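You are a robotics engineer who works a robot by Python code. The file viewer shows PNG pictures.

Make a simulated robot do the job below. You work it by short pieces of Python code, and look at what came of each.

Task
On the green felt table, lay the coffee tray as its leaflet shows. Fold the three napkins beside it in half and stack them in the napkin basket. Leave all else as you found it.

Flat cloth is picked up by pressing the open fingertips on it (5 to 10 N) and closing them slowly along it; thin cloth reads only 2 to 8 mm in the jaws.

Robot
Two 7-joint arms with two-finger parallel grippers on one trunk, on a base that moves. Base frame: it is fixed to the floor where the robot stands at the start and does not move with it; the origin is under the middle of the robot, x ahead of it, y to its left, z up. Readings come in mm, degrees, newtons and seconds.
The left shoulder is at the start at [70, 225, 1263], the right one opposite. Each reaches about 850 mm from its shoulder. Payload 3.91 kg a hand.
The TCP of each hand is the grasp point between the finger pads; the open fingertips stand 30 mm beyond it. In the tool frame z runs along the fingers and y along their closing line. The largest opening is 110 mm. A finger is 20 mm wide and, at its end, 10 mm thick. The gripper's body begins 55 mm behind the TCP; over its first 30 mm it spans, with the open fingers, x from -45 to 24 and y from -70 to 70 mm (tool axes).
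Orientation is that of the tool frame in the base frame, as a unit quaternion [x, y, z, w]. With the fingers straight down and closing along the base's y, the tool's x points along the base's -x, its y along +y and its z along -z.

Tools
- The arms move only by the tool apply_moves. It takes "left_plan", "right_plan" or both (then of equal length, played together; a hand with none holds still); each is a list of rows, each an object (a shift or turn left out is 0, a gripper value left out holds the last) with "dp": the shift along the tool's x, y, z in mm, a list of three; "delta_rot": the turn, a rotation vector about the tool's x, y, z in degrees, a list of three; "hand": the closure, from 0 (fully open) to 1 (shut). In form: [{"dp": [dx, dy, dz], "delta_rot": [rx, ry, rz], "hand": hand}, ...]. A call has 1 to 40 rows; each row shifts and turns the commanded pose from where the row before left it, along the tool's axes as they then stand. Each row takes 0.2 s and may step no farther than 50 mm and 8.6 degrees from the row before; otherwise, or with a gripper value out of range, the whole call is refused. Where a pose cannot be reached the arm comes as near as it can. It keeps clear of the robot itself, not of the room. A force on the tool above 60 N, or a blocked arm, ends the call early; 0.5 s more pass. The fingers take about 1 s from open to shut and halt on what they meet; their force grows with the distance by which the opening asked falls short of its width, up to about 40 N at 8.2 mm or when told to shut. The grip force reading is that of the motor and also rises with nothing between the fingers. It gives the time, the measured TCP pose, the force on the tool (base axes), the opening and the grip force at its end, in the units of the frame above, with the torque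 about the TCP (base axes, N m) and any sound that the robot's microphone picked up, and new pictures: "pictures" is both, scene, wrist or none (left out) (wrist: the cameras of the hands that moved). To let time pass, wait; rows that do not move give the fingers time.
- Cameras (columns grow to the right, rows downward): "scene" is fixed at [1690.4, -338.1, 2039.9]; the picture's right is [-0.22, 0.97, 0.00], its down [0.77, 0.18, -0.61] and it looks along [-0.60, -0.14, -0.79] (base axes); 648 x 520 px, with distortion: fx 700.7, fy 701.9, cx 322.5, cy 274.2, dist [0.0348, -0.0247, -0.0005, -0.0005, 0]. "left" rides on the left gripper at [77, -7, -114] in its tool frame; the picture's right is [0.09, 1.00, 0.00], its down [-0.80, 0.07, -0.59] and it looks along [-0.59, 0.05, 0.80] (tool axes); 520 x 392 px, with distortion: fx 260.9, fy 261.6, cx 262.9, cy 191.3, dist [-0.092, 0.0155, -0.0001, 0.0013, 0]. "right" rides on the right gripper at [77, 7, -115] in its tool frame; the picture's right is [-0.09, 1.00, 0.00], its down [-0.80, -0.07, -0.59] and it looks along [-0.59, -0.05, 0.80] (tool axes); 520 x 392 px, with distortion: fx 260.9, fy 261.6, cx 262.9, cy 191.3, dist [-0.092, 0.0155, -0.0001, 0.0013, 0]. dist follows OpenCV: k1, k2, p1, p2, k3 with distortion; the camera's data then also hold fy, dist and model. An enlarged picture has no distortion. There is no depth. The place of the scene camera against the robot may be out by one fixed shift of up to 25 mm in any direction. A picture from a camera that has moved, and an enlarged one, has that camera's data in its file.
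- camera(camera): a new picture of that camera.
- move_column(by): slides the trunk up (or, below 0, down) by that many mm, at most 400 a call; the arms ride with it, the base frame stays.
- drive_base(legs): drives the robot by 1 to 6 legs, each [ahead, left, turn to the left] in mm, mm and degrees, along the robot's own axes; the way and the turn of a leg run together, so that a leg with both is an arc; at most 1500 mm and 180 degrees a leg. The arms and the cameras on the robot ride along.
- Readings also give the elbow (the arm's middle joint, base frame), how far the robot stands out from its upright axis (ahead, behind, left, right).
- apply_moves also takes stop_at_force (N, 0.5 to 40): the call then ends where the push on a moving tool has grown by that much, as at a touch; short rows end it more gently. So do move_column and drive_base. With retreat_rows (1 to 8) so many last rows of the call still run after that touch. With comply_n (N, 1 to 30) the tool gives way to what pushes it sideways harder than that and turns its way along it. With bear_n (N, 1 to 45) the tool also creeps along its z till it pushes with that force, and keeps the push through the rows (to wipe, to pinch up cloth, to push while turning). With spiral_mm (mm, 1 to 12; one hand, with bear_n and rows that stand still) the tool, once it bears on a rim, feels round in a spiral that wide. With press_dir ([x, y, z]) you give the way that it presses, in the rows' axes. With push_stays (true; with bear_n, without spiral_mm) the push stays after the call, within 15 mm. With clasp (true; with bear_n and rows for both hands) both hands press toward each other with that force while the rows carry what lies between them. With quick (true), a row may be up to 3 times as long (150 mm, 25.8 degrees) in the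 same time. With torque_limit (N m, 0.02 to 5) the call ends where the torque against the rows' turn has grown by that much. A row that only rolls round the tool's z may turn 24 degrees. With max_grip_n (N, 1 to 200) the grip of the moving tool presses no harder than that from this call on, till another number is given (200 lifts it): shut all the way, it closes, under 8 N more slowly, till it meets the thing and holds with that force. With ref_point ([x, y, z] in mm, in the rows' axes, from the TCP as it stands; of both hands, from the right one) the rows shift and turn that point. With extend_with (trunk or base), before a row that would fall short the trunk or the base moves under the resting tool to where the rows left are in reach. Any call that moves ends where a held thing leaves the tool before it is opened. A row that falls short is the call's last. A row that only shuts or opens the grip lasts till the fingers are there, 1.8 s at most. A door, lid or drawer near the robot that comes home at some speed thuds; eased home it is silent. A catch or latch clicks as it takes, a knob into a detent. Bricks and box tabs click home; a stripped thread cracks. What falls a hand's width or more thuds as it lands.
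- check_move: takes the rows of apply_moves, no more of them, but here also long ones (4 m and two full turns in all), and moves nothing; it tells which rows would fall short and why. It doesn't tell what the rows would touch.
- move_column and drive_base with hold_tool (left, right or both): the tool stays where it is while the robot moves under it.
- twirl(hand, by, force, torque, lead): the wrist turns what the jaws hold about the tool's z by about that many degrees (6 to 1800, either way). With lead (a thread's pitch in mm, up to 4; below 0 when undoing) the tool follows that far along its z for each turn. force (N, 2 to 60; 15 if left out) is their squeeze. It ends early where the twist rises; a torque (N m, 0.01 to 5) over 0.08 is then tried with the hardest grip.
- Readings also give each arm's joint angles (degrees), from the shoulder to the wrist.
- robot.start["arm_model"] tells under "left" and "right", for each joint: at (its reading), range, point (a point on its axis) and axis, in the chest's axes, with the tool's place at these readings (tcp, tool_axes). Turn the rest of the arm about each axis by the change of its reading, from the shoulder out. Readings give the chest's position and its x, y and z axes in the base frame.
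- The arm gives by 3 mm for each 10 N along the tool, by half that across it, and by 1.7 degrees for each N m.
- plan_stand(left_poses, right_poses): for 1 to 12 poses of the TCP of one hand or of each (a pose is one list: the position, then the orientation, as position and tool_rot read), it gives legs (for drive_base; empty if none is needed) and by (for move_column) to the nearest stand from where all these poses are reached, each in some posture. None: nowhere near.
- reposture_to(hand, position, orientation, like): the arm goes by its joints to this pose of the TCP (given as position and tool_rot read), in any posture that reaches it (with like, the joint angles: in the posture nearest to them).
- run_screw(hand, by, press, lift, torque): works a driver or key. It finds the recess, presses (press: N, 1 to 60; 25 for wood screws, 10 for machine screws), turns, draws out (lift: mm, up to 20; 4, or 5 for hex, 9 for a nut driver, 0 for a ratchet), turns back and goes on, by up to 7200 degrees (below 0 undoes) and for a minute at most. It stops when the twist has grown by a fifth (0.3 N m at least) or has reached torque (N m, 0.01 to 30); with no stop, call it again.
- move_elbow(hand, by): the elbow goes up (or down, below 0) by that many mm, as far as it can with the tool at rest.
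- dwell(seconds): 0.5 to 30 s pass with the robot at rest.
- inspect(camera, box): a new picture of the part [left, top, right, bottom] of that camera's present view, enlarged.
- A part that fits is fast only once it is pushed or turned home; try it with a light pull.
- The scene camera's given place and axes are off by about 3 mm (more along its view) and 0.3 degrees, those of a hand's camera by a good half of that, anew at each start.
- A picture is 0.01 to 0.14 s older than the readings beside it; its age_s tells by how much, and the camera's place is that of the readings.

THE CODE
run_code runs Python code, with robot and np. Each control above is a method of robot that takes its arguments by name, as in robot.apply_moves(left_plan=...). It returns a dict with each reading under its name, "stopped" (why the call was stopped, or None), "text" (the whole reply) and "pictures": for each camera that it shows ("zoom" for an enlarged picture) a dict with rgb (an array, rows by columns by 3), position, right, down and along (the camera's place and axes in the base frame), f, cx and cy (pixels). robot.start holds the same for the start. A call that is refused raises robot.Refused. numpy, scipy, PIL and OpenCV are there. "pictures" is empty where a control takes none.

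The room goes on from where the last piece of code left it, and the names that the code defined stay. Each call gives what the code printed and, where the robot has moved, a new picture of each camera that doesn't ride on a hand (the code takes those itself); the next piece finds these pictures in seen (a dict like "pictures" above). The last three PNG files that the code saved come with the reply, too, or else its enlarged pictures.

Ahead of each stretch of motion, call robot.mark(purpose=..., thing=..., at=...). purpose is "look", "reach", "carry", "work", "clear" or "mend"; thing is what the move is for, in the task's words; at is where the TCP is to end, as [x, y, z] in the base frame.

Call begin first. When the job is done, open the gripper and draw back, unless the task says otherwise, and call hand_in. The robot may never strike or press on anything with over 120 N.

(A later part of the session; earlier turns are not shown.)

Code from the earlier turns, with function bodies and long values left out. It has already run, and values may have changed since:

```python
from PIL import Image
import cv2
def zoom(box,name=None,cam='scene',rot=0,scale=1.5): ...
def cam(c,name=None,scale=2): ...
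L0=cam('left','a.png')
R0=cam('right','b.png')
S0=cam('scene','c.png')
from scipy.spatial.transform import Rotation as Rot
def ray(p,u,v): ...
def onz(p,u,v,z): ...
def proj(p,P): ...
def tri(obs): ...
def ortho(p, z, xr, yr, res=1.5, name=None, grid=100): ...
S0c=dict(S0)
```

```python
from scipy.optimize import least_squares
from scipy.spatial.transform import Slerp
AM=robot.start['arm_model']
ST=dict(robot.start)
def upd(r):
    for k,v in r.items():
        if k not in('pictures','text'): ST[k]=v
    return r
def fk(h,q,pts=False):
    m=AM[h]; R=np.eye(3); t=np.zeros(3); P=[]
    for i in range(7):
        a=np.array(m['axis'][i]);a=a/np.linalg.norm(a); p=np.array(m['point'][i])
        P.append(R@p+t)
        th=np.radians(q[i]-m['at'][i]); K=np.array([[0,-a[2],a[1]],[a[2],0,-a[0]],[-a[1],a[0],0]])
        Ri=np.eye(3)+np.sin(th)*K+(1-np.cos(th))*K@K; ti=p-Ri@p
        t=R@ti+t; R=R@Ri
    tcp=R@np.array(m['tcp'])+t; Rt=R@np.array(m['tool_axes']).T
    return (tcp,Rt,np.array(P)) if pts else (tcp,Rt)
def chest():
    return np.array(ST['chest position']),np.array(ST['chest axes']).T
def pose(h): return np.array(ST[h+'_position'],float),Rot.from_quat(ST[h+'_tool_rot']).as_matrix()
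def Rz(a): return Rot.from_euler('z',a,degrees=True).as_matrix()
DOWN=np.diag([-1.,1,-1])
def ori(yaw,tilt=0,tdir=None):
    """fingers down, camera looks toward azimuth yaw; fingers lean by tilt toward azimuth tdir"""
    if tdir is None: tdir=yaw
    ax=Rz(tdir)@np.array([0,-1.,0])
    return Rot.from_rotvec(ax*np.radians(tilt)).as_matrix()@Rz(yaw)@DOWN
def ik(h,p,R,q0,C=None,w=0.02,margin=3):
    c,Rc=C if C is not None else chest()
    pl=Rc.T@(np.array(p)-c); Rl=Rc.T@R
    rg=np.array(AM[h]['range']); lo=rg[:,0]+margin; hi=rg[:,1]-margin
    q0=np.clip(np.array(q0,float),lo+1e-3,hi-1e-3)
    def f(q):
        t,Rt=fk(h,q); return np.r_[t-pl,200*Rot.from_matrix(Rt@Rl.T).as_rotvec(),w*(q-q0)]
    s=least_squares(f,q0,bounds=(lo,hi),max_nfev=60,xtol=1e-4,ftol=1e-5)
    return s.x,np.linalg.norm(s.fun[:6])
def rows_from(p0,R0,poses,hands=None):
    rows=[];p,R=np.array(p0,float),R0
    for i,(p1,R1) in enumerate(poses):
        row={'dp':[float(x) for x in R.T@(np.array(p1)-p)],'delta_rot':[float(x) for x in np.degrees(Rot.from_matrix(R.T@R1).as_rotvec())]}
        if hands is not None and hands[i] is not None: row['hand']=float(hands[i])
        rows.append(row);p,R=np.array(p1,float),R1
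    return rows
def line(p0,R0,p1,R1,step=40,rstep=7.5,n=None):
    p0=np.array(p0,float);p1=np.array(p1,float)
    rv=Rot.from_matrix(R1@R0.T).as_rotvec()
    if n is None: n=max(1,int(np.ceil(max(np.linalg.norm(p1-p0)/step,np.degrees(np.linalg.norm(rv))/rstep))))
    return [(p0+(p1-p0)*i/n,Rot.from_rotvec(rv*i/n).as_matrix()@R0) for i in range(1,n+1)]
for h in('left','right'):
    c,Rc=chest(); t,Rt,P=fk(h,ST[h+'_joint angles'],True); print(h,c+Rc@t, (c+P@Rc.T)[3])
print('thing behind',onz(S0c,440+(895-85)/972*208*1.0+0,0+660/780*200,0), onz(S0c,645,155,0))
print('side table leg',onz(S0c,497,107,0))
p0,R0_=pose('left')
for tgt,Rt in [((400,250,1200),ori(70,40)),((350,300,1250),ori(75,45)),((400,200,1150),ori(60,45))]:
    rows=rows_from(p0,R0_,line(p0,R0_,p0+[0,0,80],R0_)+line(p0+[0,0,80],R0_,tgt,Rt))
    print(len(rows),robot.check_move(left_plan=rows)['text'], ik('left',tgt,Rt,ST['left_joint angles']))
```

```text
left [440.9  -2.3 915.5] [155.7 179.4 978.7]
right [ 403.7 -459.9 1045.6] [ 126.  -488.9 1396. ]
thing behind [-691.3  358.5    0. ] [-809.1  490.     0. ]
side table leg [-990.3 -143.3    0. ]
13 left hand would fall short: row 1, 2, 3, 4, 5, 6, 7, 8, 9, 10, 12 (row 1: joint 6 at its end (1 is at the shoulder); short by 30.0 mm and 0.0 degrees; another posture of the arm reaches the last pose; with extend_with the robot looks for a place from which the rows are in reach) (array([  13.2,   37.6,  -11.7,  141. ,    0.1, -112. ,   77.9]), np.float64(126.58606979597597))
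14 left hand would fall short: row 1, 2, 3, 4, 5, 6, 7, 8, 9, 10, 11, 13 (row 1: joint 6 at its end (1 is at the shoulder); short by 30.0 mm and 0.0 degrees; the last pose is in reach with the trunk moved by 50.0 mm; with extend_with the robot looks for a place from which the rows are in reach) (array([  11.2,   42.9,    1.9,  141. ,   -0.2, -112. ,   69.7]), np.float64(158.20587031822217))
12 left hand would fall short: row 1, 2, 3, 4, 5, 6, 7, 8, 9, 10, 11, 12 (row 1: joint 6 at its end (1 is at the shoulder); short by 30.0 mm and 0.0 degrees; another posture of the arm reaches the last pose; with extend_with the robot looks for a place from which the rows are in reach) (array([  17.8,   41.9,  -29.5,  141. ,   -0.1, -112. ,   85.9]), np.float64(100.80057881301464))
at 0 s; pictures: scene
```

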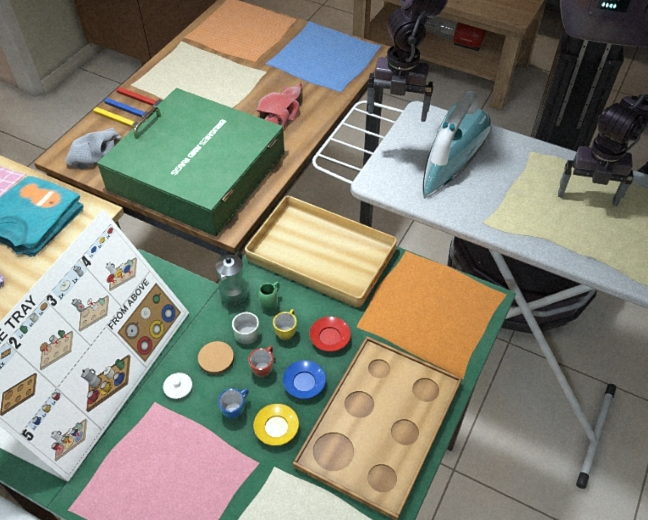

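```python
c,Rc=chest(); C=(c+[0,0,180],Rc)
def follow(h,poses,q0,C,w=0.3):
    q=np.array(q0,float); worst=0; out=[]
    for p,R in poses:
        q,e=ik(h,p,R,q,C,w=w,margin=1); worst=max(worst,e); out.append(q)
    return q,worst,out
p0,R0_=pose('left'); p0=p0+[0,0,180]
for tgt,Rt in [((380,380,1120),ori(65,45)),((350,400,1130),ori(70,45)),((400,330,1100),ori(60,45)),((400,330,1100),ori(70,40))]:
    q,e,_=follow('left',line(p0,R0_,tgt,Rt),ST['left_joint angles'],C); t,R,P=fk('left',q,True)
    print(tgt,q,round(e,1),'elbow',C[0]+Rc@P[3])
p0,R0_=pose('right'); p0=p0+[0,0,180]
for tgt,Rt in [((480,-200,1150),ori(20,40)),((450,-220,1120),ori(10,35)),((400,-220,1100),ori(0,0))]:
    q,e,_=follow('right',line(p0,R0_,tgt,Rt),ST['right_joint angles'],C); t,R,P=fk('right',q,True)
    print(tgt,q,round(e,1),'elbow',C[0]+Rc@P[3])
    q,e=ik('right',tgt,Rt,[10,25,0,90,0,-80,0],C,w=0.1); t,R,P=fk('right',q,True)
    print('   natural',q,round(e,1),'elbow',C[0]+Rc@P[3])
```

```text
(380, 380, 1120) [-12.   63.7 -25.4 129.9  23.4 -99.6  88.2] 0.5 elbow [  58.4  490.1 1301.9]
(350, 400, 1130) [ -23.1   66.7  -16.6  133.5   28.7 -101.5   88.1] 0.8 elbow [  39.   498.4 1321.9]
(400, 330, 1100) [   5.    60.6  -43.7  126.5   15.4 -100.4   96.6] 0.7 elbow [  98.2  479.6 1285.9]
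(400, 330, 1100) [   2.9   52.9  -36.5  123.5   19.5 -107.1   92.6] 0.4 elbow [  95.7  457.  1253.8]
(480, -200, 1150) [-52.6 125.6  24.2 127.6 -17.8 -26.2 121.6] 0.7 elbow [ 225.3 -464.1 1539. ]
   natural [ -3.4 -20.    1.2 126.4  40.8 -85.8 -70.3] 5.2 elbow [  73.4 -122.7 1160.6]
(450, -220, 1120) [-55.7 127.2  23.9 129.5 -24.1 -32.2 134.2] 0.8 elbow [ 235.5 -459.1 1534.1]
   natural [-14.4 -17.4  10.4 129.8 -11.4 -80.4 -16.8] 0.6 elbow [  17.6 -138.6 1160.1]
(400, -220, 1100) [-58.6 141.8  32.6 118.8 -47.2   5.6 160.1] 0.6 elbow [ 285.8 -402.  1555.2]
   natural [  -6.8    0.5   -1.2  122.6    0.8 -112.     0.5] 15.4 elbow [  54.3 -227.1 1143. ]
at 0 s; pictures: none, as the robot has not moved
```

```python
robot.mark(purpose='reach',thing='green felt table',at=[443,-4,1084])
r=upd(robot.move_column(by=170)); print(r['text'])
p0,R0_=pose('left'); tgt=(400,330,1110); Rt=ori(65,45)
rows=rows_from(p0,R0_,line(p0,R0_,tgt,Rt,step=40,rstep=7.5))
ck=robot.check_move(left_plan=rows); print(ck['text'], ck.keys())
```

```text
clock: 2.6
left_position: [443.9, -4.9, 1083.3]
left_tool_rot: [0.0, 1.0, 0.001, -0.001]
left_wrist_force: [-0.2, -0.5, 0.8]
left_torque: [-0.01, -0.01, 0.07]
left_opening: 110.2
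left_grip_force: 0.0
left_joint angles: [13.4, -6.8, -32.2, 98.7, 3.7, -113.6, 29.3]
left_elbow: [155.0, 179.0, 1149.0]
right_position: [407.5, -462.9, 1212.3]
right_tool_rot: [0.0, 1.0, 0.002, -0.001]
right_wrist_force: [0.2, -0.7, 0.7]
right_torque: [0.02, 0.14, -0.1]
right_opening: 110.2
right_grip_force: 0.0
right_joint angles: [-15.1, 118.3, 1.7, 105.6, -67.8, 22.3, 114.2]
right_elbow: [126.0, -489.0, 1566.0]
trunk travel left (down, up): [-928.0, 12.0]
robot x, y, heading: [-0.3, 3.4, -0.2]
stands out: [500.0, 260.0, 280.0, 570.0]
chest position: [4.9, -3.3, 1433.2]
chest axes: [[1.0, 0.0, -0.0034], [0.0, 1.0, 0.0023], [0.0034, -0.0023, 1.0]]
every row is in reach dict_keys(['stopped', 'text', 'every row is in reach', 'pictures'])
at 3 s; pictures: scene
```

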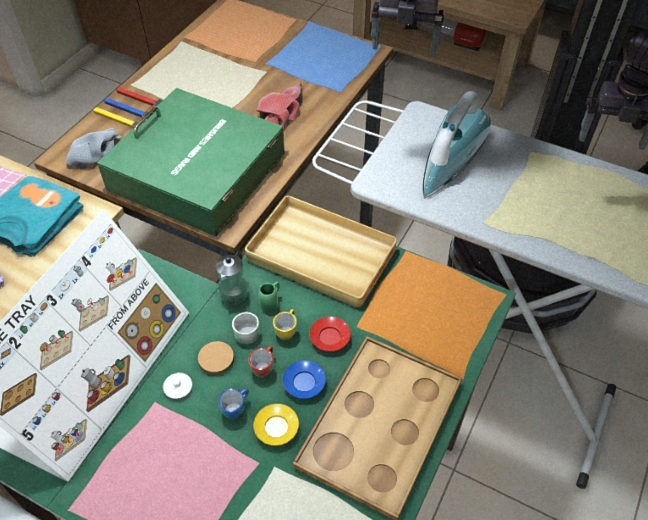

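```python
S1=seen['scene']; L1=cam('left'); R1=cam('right','b.png'); ST1=dict(ST)
robot.mark(purpose='look',thing='way to the green felt table',at=list(tgt))
r=upd(robot.apply_moves(left_plan=rows,pictures='wrist')); print(r['text'])
L2=cam('left','a.png')
```

```text
clock: 5.8
left_position: [398.8, 331.7, 1110.5]
left_tool_rot: [-0.496, 0.78, 0.204, 0.323]
left_wrist_force: [0.2, -1.5, 3.0]
left_torque: [-0.2, -0.08, 0.05]
left_opening: 110.2
left_grip_force: 0.0
left_joint angles: [5.1, 59.5, -40.6, 128.2, 15.9, -106.4, 96.8]
left_elbow: [100.0, 477.0, 1272.0]
right_position: [407.1, -462.1, 1213.3]
right_tool_rot: [0.0, 1.0, 0.002, -0.001]
right_wrist_force: [0.9, -0.3, 0.4]
right_torque: [0.21, 0.26, 0.02]
right_opening: 110.2
right_grip_force: 0.1
right_joint angles: [-15.1, 118.3, 1.7, 105.3, -67.8, 22.4, 114.0]
right_elbow: [127.0, -489.0, 1566.0]
left joints allow a turn about the tool's z of: [70.0, -80.0]
trunk travel left (down, up): [-928.0, 12.0]
robot x, y, heading: [-0.3, 3.4, -0.2]
stands out: [470.0, 260.0, 550.0, 560.0]
chest position: [4.0, -0.8, 1433.2]
chest axes: [[1.0, 0.0, -0.0028], [0.0, 1.0, 0.0005], [0.0028, -0.0005, 1.0]]
at 6 s; pictures: scene, b.png, a.png
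```

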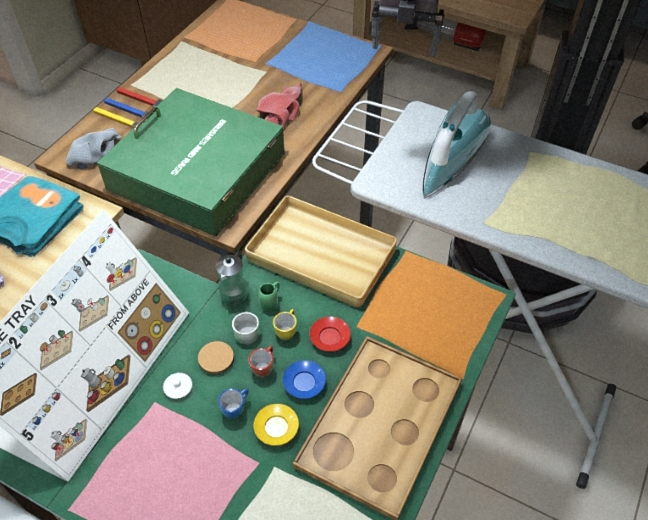

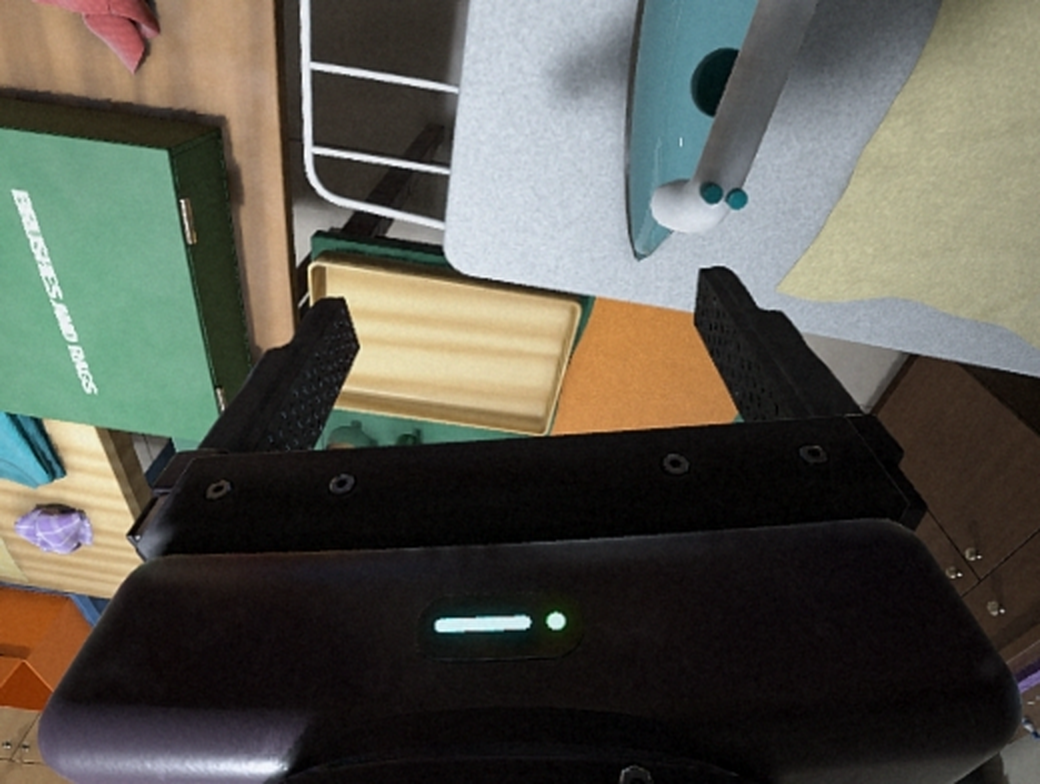

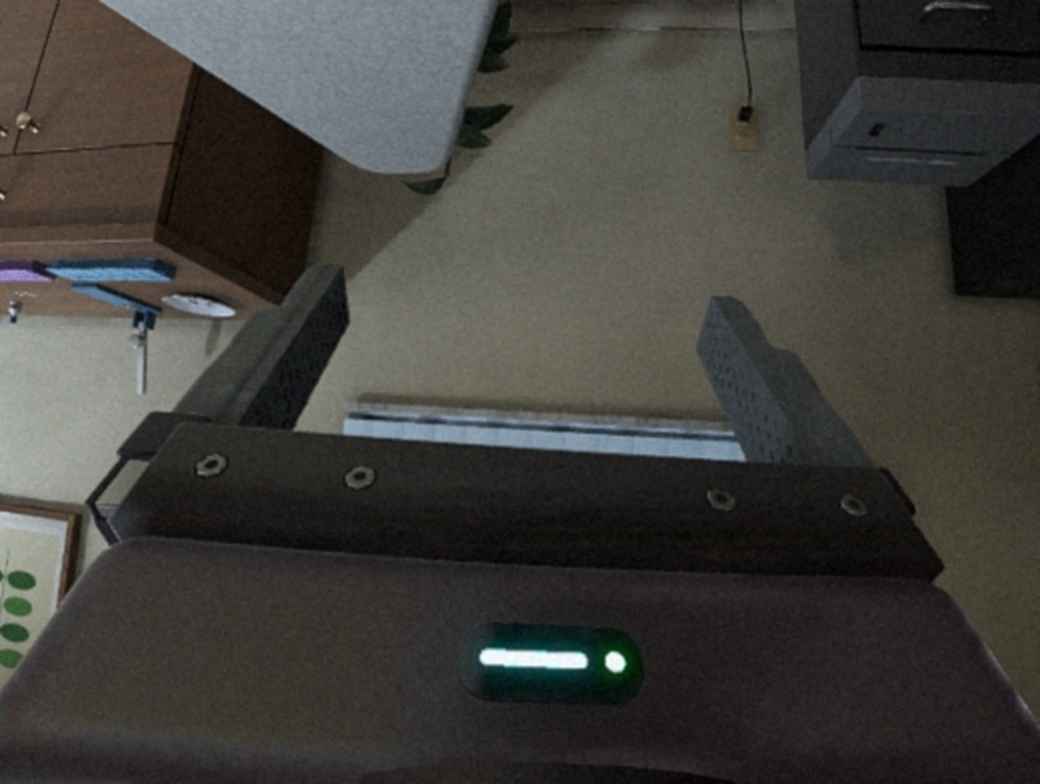

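```python
def bright(im,g=0.6): return (255*(im/255.)**g).astype(np.uint8)
Image.fromarray(bright(L2['rgb'])).resize((1040,784),Image.LANCZOS).rotate(180).save('a.png')
print({k:v for k,v in L2.items() if k!='rgb'})
for n,(u,v,z) in dict(tipL=(360,168,865),tipR=(440,172,865),edgeFar=(100,0,865),edgeNear=(497,0,865),wall1=(520,8,0),wall2=(790,5,0),skirt=(600,30,80),cabTopCorner=(157,240,850),cabTopBack=(283,303,850)).items():
    o,d=ray(L2,u/2,v/2); print(n,onz(L2,u/2,v/2,z),d*100)
for n,(u,v,z) in dict(cabfoot=(912,355,0),cabfoot2=(872,410,0)).items(): print(n,onz(R1,u/2,v/2,z))
print(tri([(R1,973/2,555/2),(R0,1019/2,617/2)]),tri([(R1,953/2,573/2),(R0,996/2,634/2)]))
print(tri([(R1,973/2,555/2),(L2,24/2,121/2)]))
zoom([380,150,520,392],'b.png',cam='right',rot=180)
zoom([150,0,450,150],'c.png',cam='left',rot=180)
```

```text
{'position': array([ 347.9,  206. , 1136.6]), 'right': array([-0.9,  0.4, -0.1]), 'down': array([-0. ,  0.2,  1. ]), 'along': array([ 0.4,  0.9, -0.2]), 'f': 260.9, 'cx': 262.9, 'cy': 191.3, 'fy': 261.6, 'dist': array([-0.1,  0. , -0. ,  0. ,  0. ]), 'model': 'radial', 'age_s': 0.093}
tipL [683.9 567.8 865. ] [ 59.6  64.2 -48.2]
tipR [611.  598.4 865. ] [ 48.3  72.  -49.8]
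edgeFar [716.6 340.9 865. ] [ 77.2  28.3 -56.9]
edgeNear [476.1 436.3 865. ] [ 33.9  60.8 -71.8]
wall1 [ 838.3 1211.2    0. ] [ 30.8  63.  -71.3]
wall2 [ 192.  1388.5    0. ] [ -9.5  71.8 -69. ]
skirt [ 639.1 1262.2   80. ] [ 19.1  69.4 -69.4]
cabTopCorner [1134.6  644.4  850. ] [ 83.2  46.4 -30.3]
cabTopBack [1196.5  951.9  850. ] [ 72.8  64.  -24.6]
cabfoot [1308.2  701.6    0. ]
cabfoot2 [1528.6  635.3    0. ]
(array([1497.4,  570.5,  606.8]), [0.9, 0.9]) (array([1571.7,  550.7,  606.4]), [0.1, 0.1])
(array([1489.1,  564.5,  610.1]), [1.3, 1.3])
at 6 s; pictures: a.png, b.png, c.png
```

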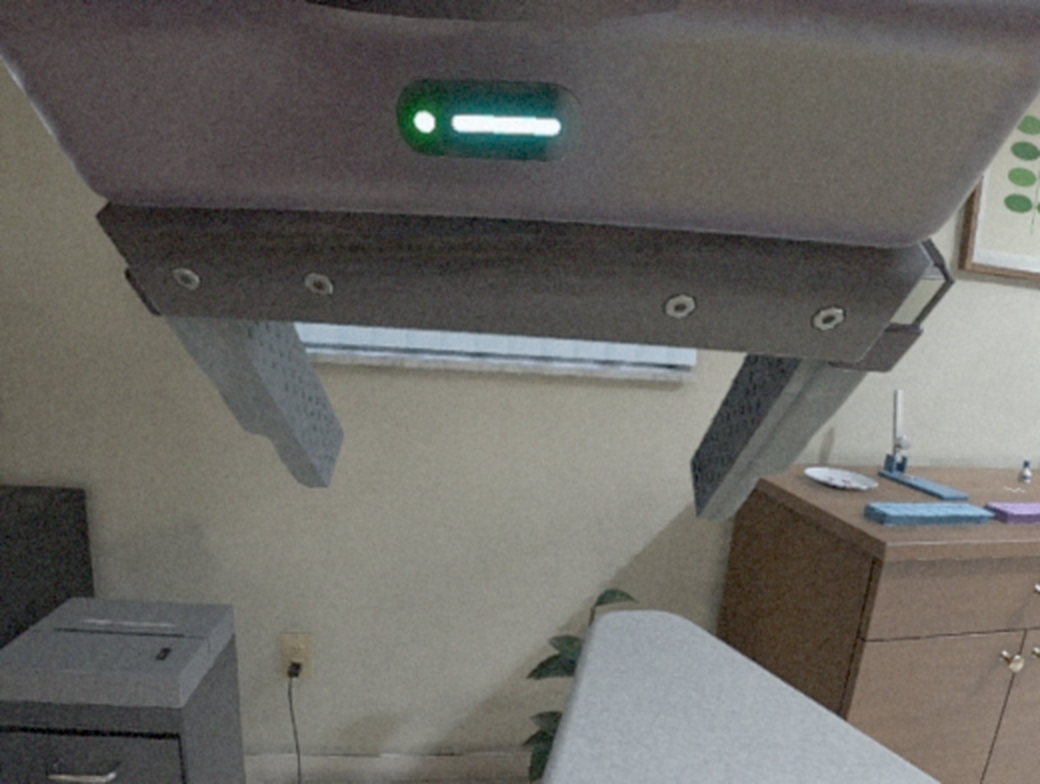

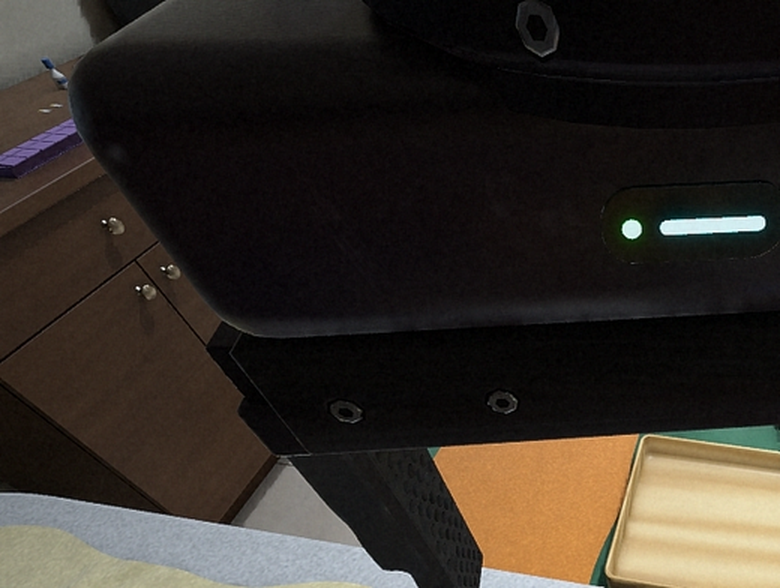

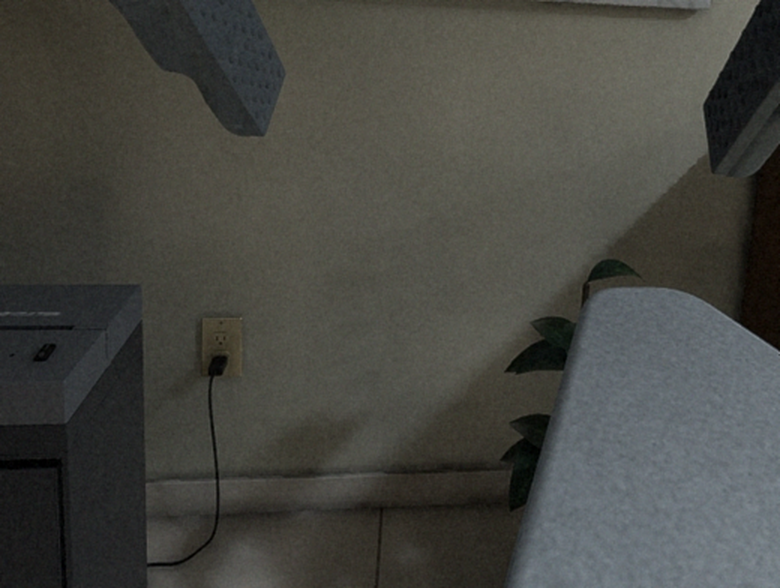

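```python
TH=-14.5
U=Rz(TH)@np.array([1.,0,0]); V=Rz(TH)@np.array([0,1.,0])
def uvz(P): P=np.array(P,float); return np.array([P@U,P@V,P[2]])
def xyz(u,v,z): return U*u+V*v+np.array([0,0,z])
def onplane(p,px,py,n,dist):
    o,d=ray(p,px,py); return o+d*(dist-o@n)/(d@n)
for n,(a,b) in dict(shred_backtop=(806,178),shred_fronttop=(862,78),shred_side=(795,0),socket=(744,130),leaftop=(420,188),leaf2=(512,107),leaf3=(517,38),cabback=(283,303),cabback2=(322,150),sill1=(352,403),sill2=(735,425)).items():
    print(n,[uvz(onplane(L2,a/2,b/2,V,vv)) for vv in (1385,1200,1000)])
print('cab front corner',uvz(onplane(L2,157/2,240/2,V,945)),uvz(onplane(L2,193/2,65/2,V,955)))
print('cab foot',uvz(onz(R1,912/2,355/2,0)))
zb=zoom([430,210,620,350],'a.png'); zc=zoom([500,0,648,170],'b.png')
```

```text
shred_backtop [array([-166.9, 1385. ,  480.4]), array([ -90.8, 1200. ,  590.9]), array([  -8.4, 1000. ,  710.4])]
shred_fronttop [array([-312. , 1385. ,  215.8]), array([-211.4, 1200. ,  370.9]), array([-102.7, 1000. ,  538.6])]
shred_side [array([-171.9, 1385. ,   -7.9]), array([ -94.9, 1200. ,  184.9]), array([ -11.7, 1000. ,  393.3])]
socket [array([ -34.2, 1385. ,  361.9]), array([  19.6, 1200. ,  492.3]), array([  77.8, 1000. ,  633.4])]
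leaftop [array([ 716.3, 1385. ,  508.6]), array([ 643.7, 1200. ,  614.3]), array([ 565.2, 1000. ,  728.7])]
leaf2 [array([ 508.2, 1385. ,  294.8]), array([ 470.6, 1200. ,  436.6]), array([ 430.1, 1000. ,  589.9])]
leaf3 [array([ 510. , 1385. ,   91.8]), array([ 472.2, 1200. ,  267.7]), array([ 431.2, 1000. ,  458. ])]
cabback [array([1031.4, 1385. ,  799.8]), array([ 905.7, 1200. ,  856.5]), array([ 769.8, 1000. ,  917.8])]
cabback2 [array([ 990.6, 1385. ,  394.4]), array([ 871.8, 1200. ,  519.4]), array([ 743.4, 1000. ,  654.5])]
sill1 [array([ 822.8, 1385. , 1030.5]), array([ 732.3, 1200. , 1048.4]), array([ 634.4, 1000. , 1067.7])]
sill2 [array([  -5.5, 1385. , 1035.8]), array([  43.5, 1200. , 1052.8]), array([  96.4, 1000. , 1071.1])]
cab front corner [975.9 945.  832.9] [994.3 955.  501.1]
cab foot [1090.9 1006.8    0. ]
at 6 s; pictures: a.png, b.png
```

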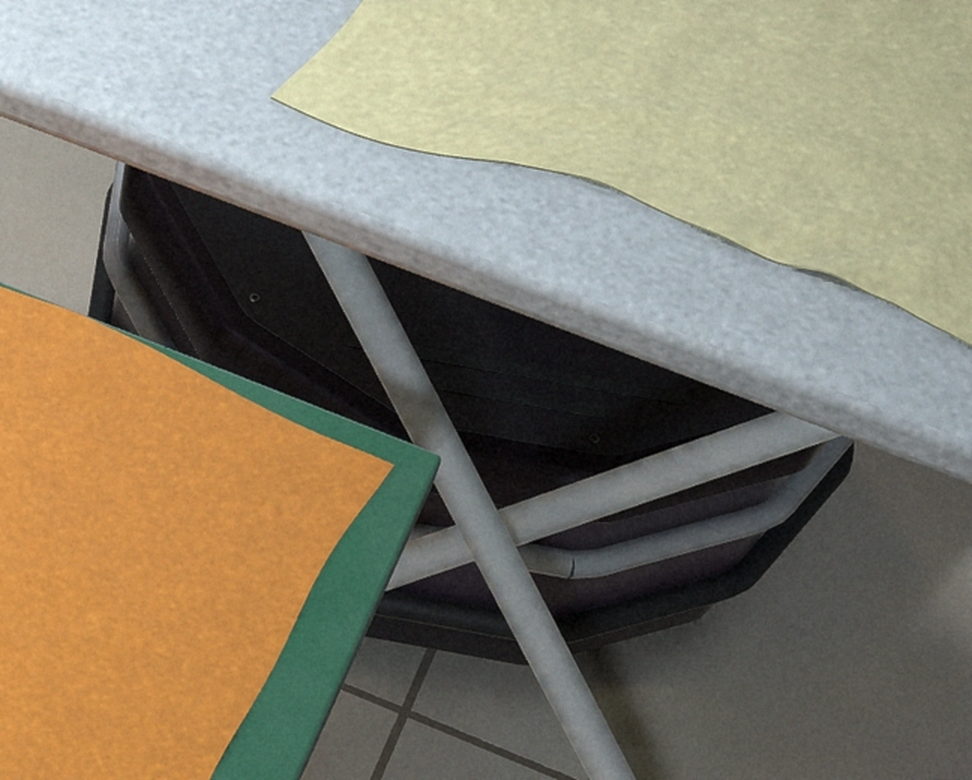

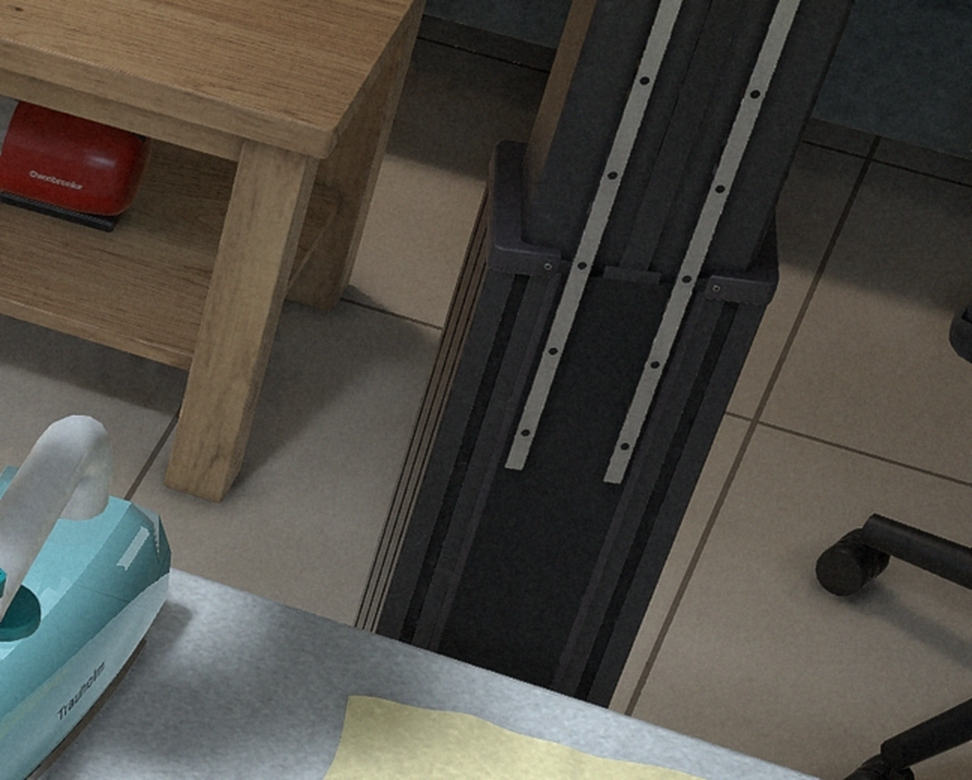

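```python
SH=np.array([-20,-5,12.])
def sc(p): q=dict(p); q['position']=np.array(p['position'])+SH; return q
zc_=sc(zc); zb_=sc(zb)
for x0 in (-100,-50,0,50,100):
    print(x0,onplane(zc_,490/1.5,250/1.5,np.array([1.,0,0]),x0),onplane(zc_,777/1.5,272/1.5,np.array([1.,0,0]),x0), onplane(zc_,515/1.5,467/1.5,np.array([1.,0,0]),x0),onplane(zc_,612/1.5,482/1.5,np.array([1.,0,0]),x0))
for z in (30,60,100):
    print(z,[onz(zb_,a/1.5,b/1.5,z)[:2] for a,b in [(370,635),(525,662),(750,590),(853,460),(88,315),(105,190)]])
print('chair wheel',uvz(onz(zc_,840/1.5,592/1.5,0)))
print(robot.plan_stand(right_poses=[[1040,-385,850]+list(Rot.from_matrix(ori(-104.5)).as_quat())])['text'])
```

```text
-100 [-100.   -76.8  888.8] [-100.    86.3  899.2] [-100.   -21.6  737.2] [-100.    38.6  736.2]
-50 [-50.  -84.3 921.6] [-50.   74.2 931.7] [-50.  -30.7 774.4] [-50.   27.8 773.3]
0 [  0.  -91.8 954.5] [  0.   62.  964.3] [  0.  -39.8 811.5] [  0.   17.  810.5]
50 [ 50.  -99.3 987.3] [ 50.   49.9 996.8] [ 50.  -48.9 848.6] [ 50.    6.3 847.7]
100 [ 100.  -106.8 1020.2] [ 100.    37.8 1029.4] [100.  -57.9 885.8] [100.   -4.5 884.8]
30 [array([230. , -39.6]), array([228.6,  62.5]), array([135.9, 208. ]), array([  8.5, 276.8]), array([  -1.3, -255.8]), array([-121.5, -257.4])]
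60 [array([251.4, -44.1]), array([250. ,  56.5]), array([158.7, 199.9]), array([ 33.1, 267.6]), array([  23.5, -257.1]), array([ -94.9, -258.7])]
100 [array([279.9, -50.1]), array([278.5,  48.4]), array([189., 189.]), array([ 66. , 255.4]), array([  56.6, -258.8]), array([ -59.5, -260.4])]
chair wheel [-1057.1   205.9     0. ]
legs: [[975.0, 0.0, 0.0]]
by: 0.0
at 6 s; pictures: scene
```

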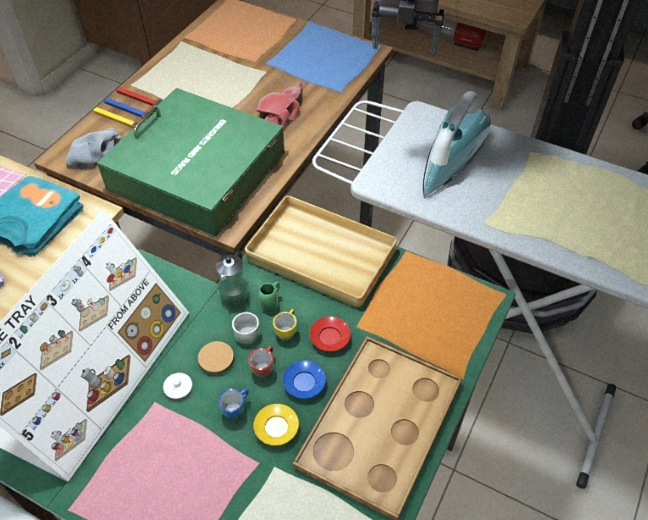

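```python
C=chest(); p0,R0_=pose('left')
for tgt,Rt in [((250,430,1080),ori(90,15)),((280,430,1060),ori(85,15)),((300,450,1060),ori(90,20)),((220,480,1060),ori(90,20))]:
    ps=line(p0,R0_,tgt,Rt)
    q,e,_=follow('left',ps,ST['left_joint angles'],C); t,R,P=fk('left',q,True)
    print(tgt,q,round(e,1),'elbow',C[0]+C[1]@P[3], robot.check_move(left_plan=rows_from(p0,R0_,ps))['text'])
```

```text
(250, 430, 1080) [ -37.9   28.5   13.   133.4   59.7 -107.6   37.8] 1.9 elbow [ -75.2  373.5 1214.3] every row is in reach
(280, 430, 1060) [ -31.    22.2   12.7  128.2   49.7 -103.2   36.6] 2.2 elbow [ -55.5  344.  1186.1] every row is in reach
(300, 450, 1060) [ -28.3   28.5   10.1  123.9   47.5 -102.9   47.2] 1.9 elbow [ -36.8  372.6 1192.6] every row is in reach
(220, 480, 1060) [-39.   18.2  20.6 129.4  60.5 -97.3  24.6] 2.5 elbow [ -93.5  327.2 1201.4] every row is in reach
at 6 s; pictures: scene
```

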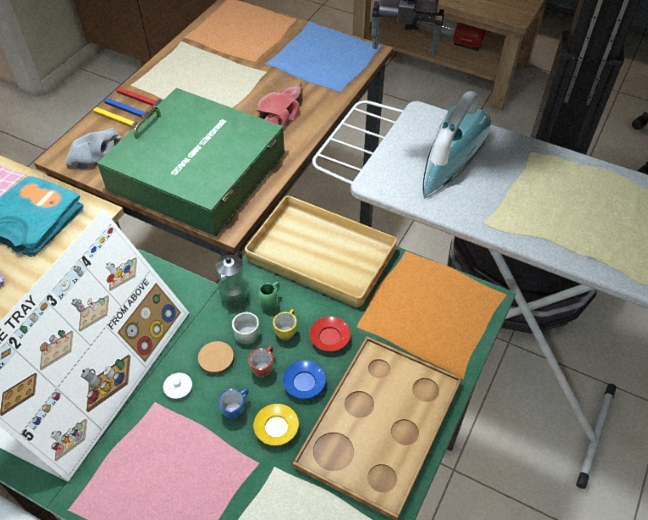

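```python
tgt=(250,430,1080);Rt=ori(90,8)
rows=rows_from(p0,R0_,line(p0,R0_,tgt,Rt))
ck=robot.check_move(left_plan=rows);print(ck['text'])
if 'every row' in ck['text']:
    robot.mark(purpose='look',thing='floor on the way to the green felt table',at=list(tgt))
    r=upd(robot.apply_moves(left_plan=rows)); print(r['text'])
    L3=cam('left')
    Image.fromarray(bright(L3['rgb'])).resize((1040,784),Image.LANCZOS).save('a.png')
```

```text
every row is in reach
clock: 7.6
left_position: [250.0, 429.3, 1079.1]
left_tool_rot: [0.706, -0.705, -0.049, -0.047]
left_wrist_force: [1.7, -1.6, 1.1]
left_torque: [0.39, 0.19, 0.03]
left_opening: 110.2
left_grip_force: 0.0
left_joint angles: [-33.5, 22.1, 18.7, 131.0, 61.6, -113.5, 26.3]
left_elbow: [-66.0, 344.0, 1193.0]
right_position: [407.6, -462.2, 1213.2]
right_tool_rot: [0.0, 1.0, 0.002, -0.001]
right_wrist_force: [1.2, -0.5, 0.7]
right_torque: [0.04, 0.21, -0.02]
right_opening: 110.2
right_grip_force: 0.1
right_joint angles: [-15.6, 118.4, 1.9, 105.0, -67.6, 22.5, 114.0]
right_elbow: [128.0, -488.0, 1566.0]
left joints allow a turn about the tool's z of: [0.0, -140.0]
trunk travel left (down, up): [-928.0, 12.0]
robot x, y, heading: [-0.3, 3.4, -0.2]
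stands out: [460.0, 260.0, 470.0, 560.0]
chest position: [3.3, -0.8, 1433.2]
chest axes: [[1.0, 0.0, -0.0023], [0.0, 1.0, 0.0006], [0.0023, -0.0006, 1.0]]
at 8 s; pictures: scene, a.png
```

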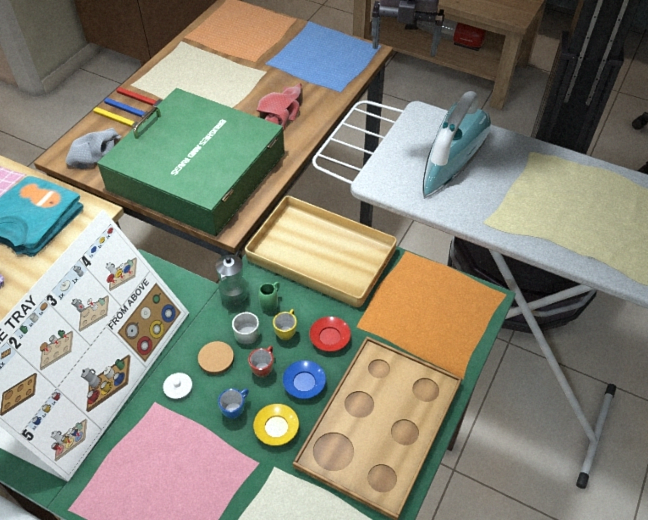

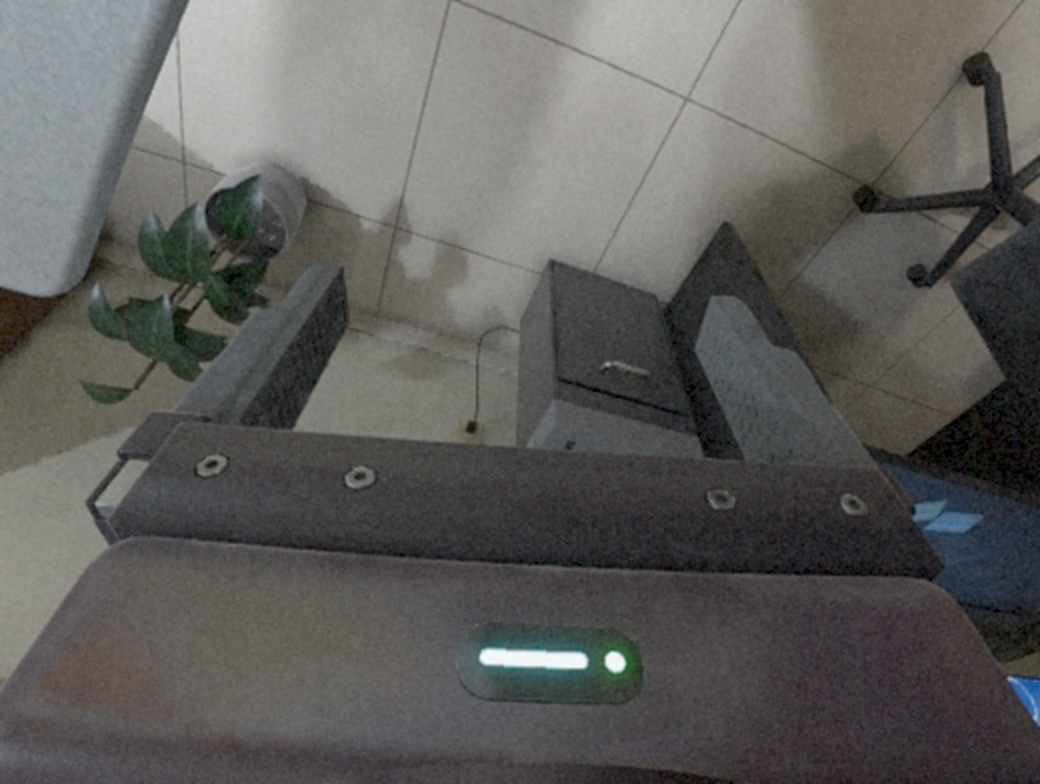

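```python
for n,(a,b,z) in dict(potfront=(275,163,0),potside=(306,195,0),shredcorner=(552,261,0),shredc2=(657,295,0),desk=(727,222,0),wheel=(866,195,0),wheel2=(977,65,0),wall=(380,316,0),boardtip=(60,295,865),boardnear=(186,0,865)).items():
    print(n,uvz(onz(L3,a/2,b/2,z)))
for n,o in dict(leaftop=[(L3,80/2,381/2),(L2,404/2,181/2)],socket=[(L3,471/2,427/2),(L2,745/2,114/2)],tip=[(L3,80/2,283/2),(L2,441/2,172/2)]).items():
    X,e=tri(o);print(n,uvz(X),e)
print('robot at',uvz([-0.3,3.4,0]))
z3=zoom([20,60,180,220],'a.png',cam='left')
z2=zoom([170,0,290,110],'b.png',cam='left') if False else None
im=bright(L2['rgb'][0:120,170:290]); Image.fromarray(im).resize((840,840),Image.LANCZOS).save('b.png')
```

```text
potfront [ 574.6 1014.1    0. ]
potside [ 497.8 1071.9    0. ]
shredcorner [-126.9 1045.4    0. ]
shredc2 [-434.7 1044.6    0. ]
desk [-490.5  791.5    0. ]
wheel [-768.7  604.5    0. ]
wheel2 [-784.5  283.9    0. ]
wall [ 268.3 1376.3    0. ]
boardtip [442.5 719.6 865. ]
boardnear [325.7 481.7 865. ]
leaftop [ 643.6 1116.1  648.9] [1.4, 1.4]
socket [ -25.1 1345.3  350.3] [1.3, 1.3]
tip [423.3 697.1 878.3] [9.3, 9.3]
robot at [-1.1  3.2  0. ]
at 8 s; pictures: a.png, b.png
```

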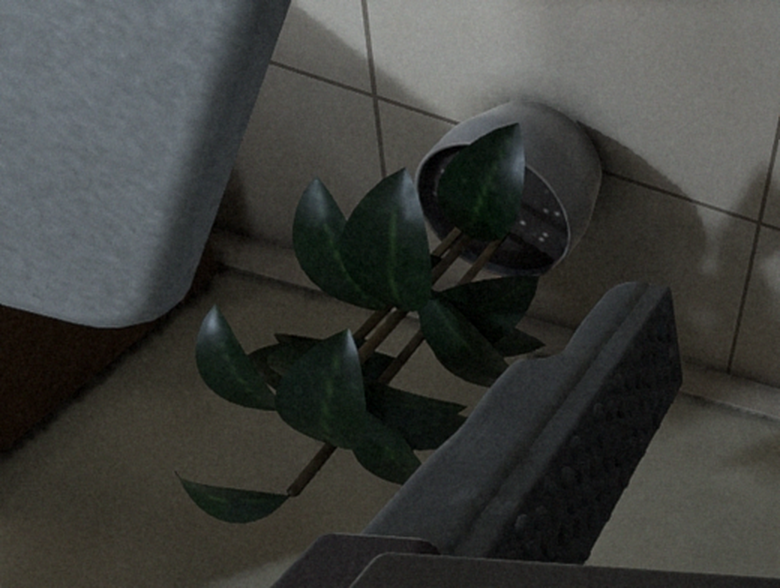

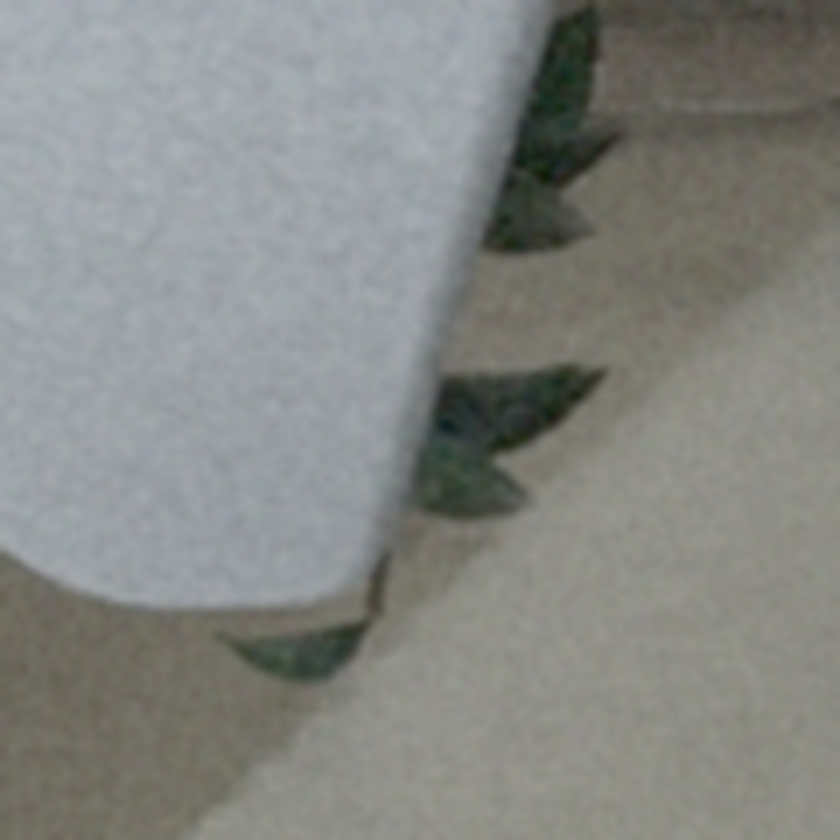

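```python
def base(): 
    x,y,h=ST['robot x, y, heading']; return np.array([x,y,0.]),h
def base_room():
    b,h=base(); return uvz(b)[:2],h-TH
def legs_to(wps):
    b,h=base(); legs=[]
    for (u,v,hr) in wps:
        t=xyz(u,v,0); h1=hr+TH; d=Rz(-h)@(t-b); th=h1-h
        k=1 if abs(th)<1e-6 else np.radians(th/2)/np.sin(np.radians(th/2))
        d=Rz(-th/2)@d*k
        legs.append([float(d[0]),float(d[1]),float(th)]); b,h=t,h1
    return legs
legs=legs_to([(-10,400,14.3),(0,670,-45)]); print(legs)
robot.mark(purpose='reach',thing='green felt table',at=[float(x) for x in xyz(481,797,1079)])
r=upd(robot.drive_base(legs=legs)); print(r['text']); print(base_room())
L4=cam('left'); Image.fromarray(bright(L4['rgb'])).resize((1040,784),Image.LANCZOS).save('a.png')
R4=cam('right','b.png')
```

```text
[[89.42131416213755, 386.67735059936336, 7.216449660063518e-16], [-64.67804336403452, 275.1318666889789, -59.3]]
clock: 12.7
left_position: [664.8, 639.2, 1078.9]
left_tool_rot: [-0.259, 0.963, 0.019, 0.065]
left_wrist_force: [0.2, -1.9, 2.3]
left_torque: [0.16, 0.06, 0.06]
left_opening: 110.2
left_grip_force: 0.1
left_joint angles: [-33.5, 22.2, 18.7, 131.0, 61.4, -113.6, 26.5]
left_elbow: [432.0, 869.0, 1193.0]
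right_position: [-28.4, 57.2, 1214.4]
right_tool_rot: [0.5, 0.866, 0.001, 0.0]
right_wrist_force: [-1.3, -1.1, 0.4]
right_torque: [0.15, -0.22, 0.06]
right_opening: 110.2
right_grip_force: 0.1
right_joint angles: [-15.6, 118.4, 1.9, 105.0, -67.6, 22.5, 114.0]
right_elbow: [-192.0, 284.0, 1566.0]
trunk travel left (down, up): [-928.0, 12.0]
robot x, y, heading: [167.8, 643.5, -60.0]
stands out: [460.0, 260.0, 470.0, 560.0]
chest position: [169.2, 638.5, 1433.2]
chest axes: [[0.4999, -0.8661, -0.0013], [0.8661, 0.4999, -0.0012], [0.0017, -0.0006, 1.0]]
(array([  1.3, 665. ]), -45.5)
at 13 s; pictures: scene, a.png, b.png
```

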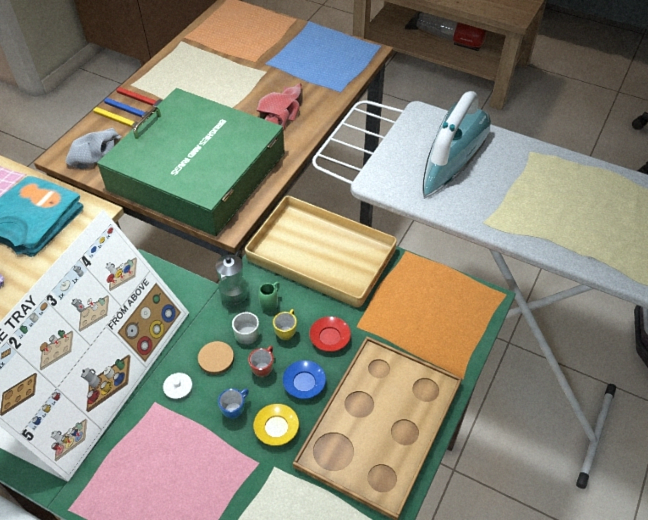

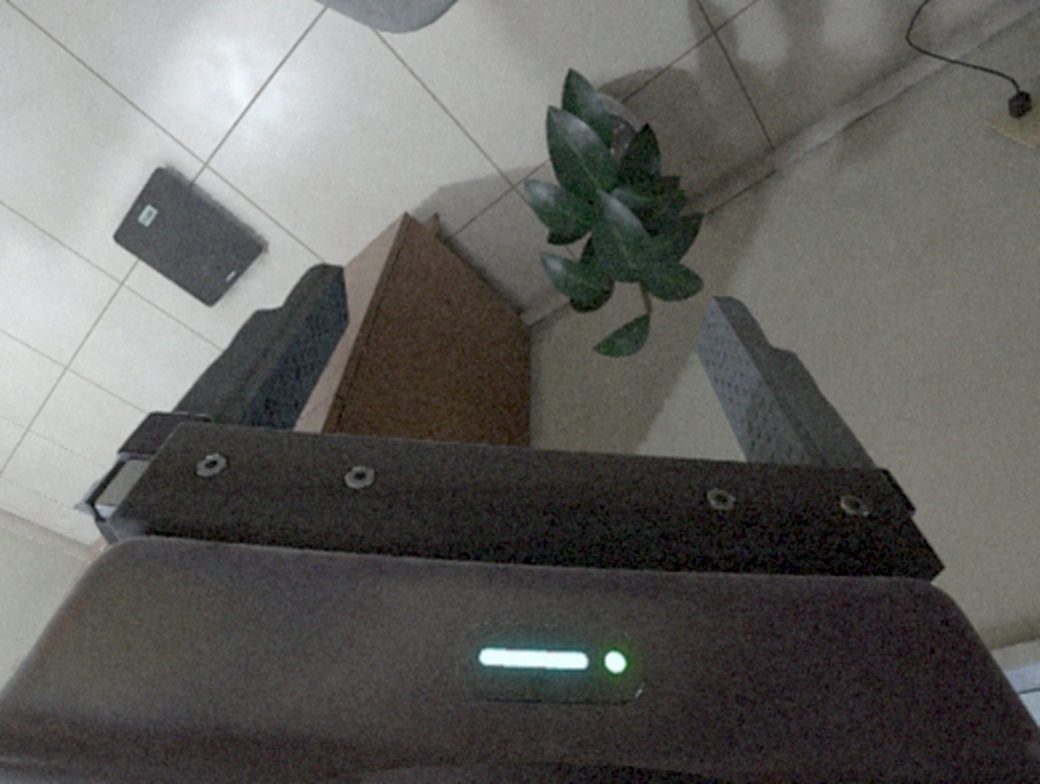

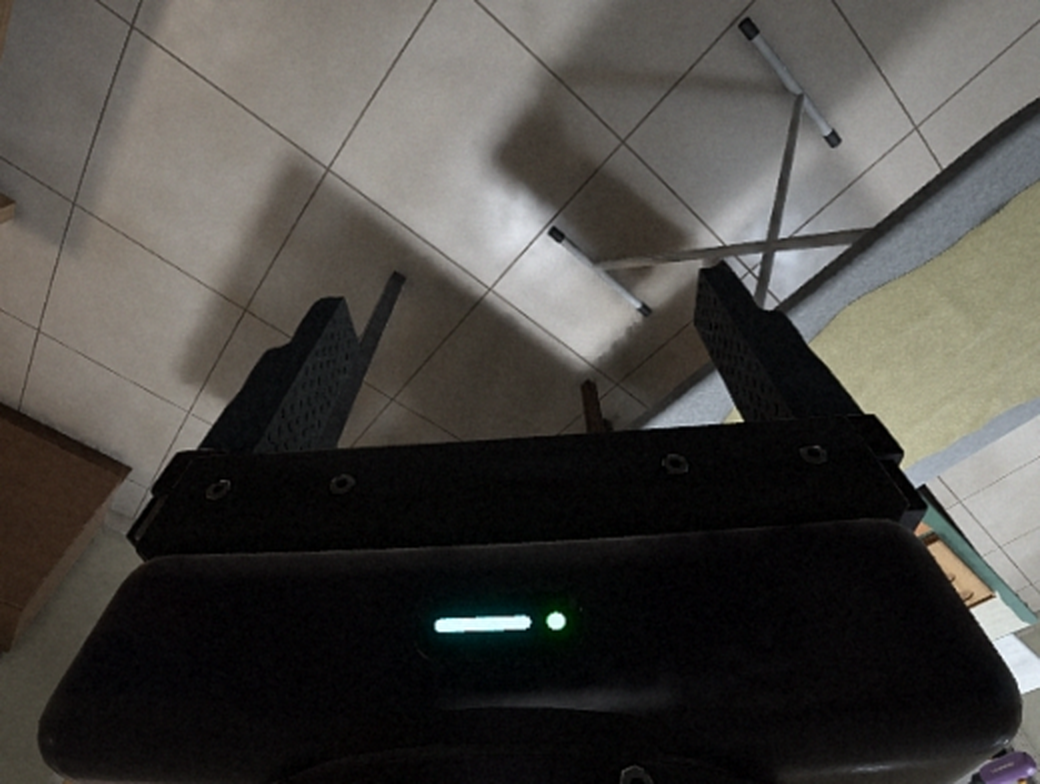

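```python
for n,(a,b,z) in dict(s1=(160,168,25),s2=(114,237,25),s3=(210,306,25),s4=(264,245,25),cabfoot=(437,213,0),cabfootback=(527,325,0),wall=(775,147,0),tip=(400,32,865)).items():
    print(n,uvz(onz(L4,a/2,b/2,z)))
X,e=tri([(L4,407/2,213/2),(R1,912/2,355/2)]);print('cab low corner?',uvz(X),e)
for z in (60,80,100): print(z,uvz(onz(L4,407/2,213/2,z)))
for n,o in dict(leaftop=[(L3,80/2,381/2),(L2,404/2,181/2),(L4,593/2,349/2)],stem=[(L3,136/2,388/2),(L4,647/2,314/2)],
   leafA=[(L4,571/2,69/2),(L3,260/2,175/2)],leafB=[(L4,549/2,106/2),(L3,198/2,203/2)],leafC=[(L4,525/2,181/2),(L3,152/2,210/2)],leafD=[(L4,541/2,253/2),(L3,98/2,282/2)],leafE=[(L4,600/2,190/2),(L3,168/2,295/2)]).items():
    X,e=tri(o);print(n,uvz(X),e)
for n,(a,b,z) in dict(f1=(745,20,14),f2=(836,145,14),g1=(553,230,14),g2=(648,313,14),tleg=(588,381,0)).items():
    print(n,uvz(onz(R4,a/2,b/2,z)))
z4=zoom([250,20,370,140],'a.png',cam='left')
zs=zoom([548,290,648,410],'b.png')
im=bright(np.array(Image.open('a.png')));Image.fromarray(im).save('a.png')
```

```text
s1 [1364.9  489.1   25. ]
s2 [1640.3  481.7   25. ]
s3 [1650.   765.7   25. ]
s4 [1356.4  769.2   25. ]
cabfoot [ 971.1 1009.     0. ]
cabfootback [1026.  1411.9    0. ]
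wall [ 270.7 1381.8    0. ]
tip [509.5 709.3 865. ]
cab low corner? [1041.4  956.9   34.8] [28.9, 28.9]
60 [996.1 948.4  60. ]
80 [985.9 944.2  80. ]
100 [975.7 940.1 100. ]
leaftop [ 650.2 1122.4  644.3] [1.7, 4.3, 5.6]
stem [ 572.7 1130.2  626.9] [0.5, 0.5]
leafA [508.4 909.  262.5] [2.0, 2.0]
leafB [542.9 891.7 431. ] [0.8, 0.8]
leafC [651.8 967.8 376.1] [1.5, 1.5]
leafD [ 655.6 1008.8  540.2] [1.8, 1.8]
leafE [535.8 979.5 558.6] [0.4, 0.4]
f1 [275.8 407.8  14. ]
f2 [654.1 393.3  14. ]
g1 [ 268.9 -215.5   14. ]
g2 [ 639.3 -226.    14. ]
tleg [ 679.8 -517.4    0. ]
at 13 s; pictures: b.png, a.png
```

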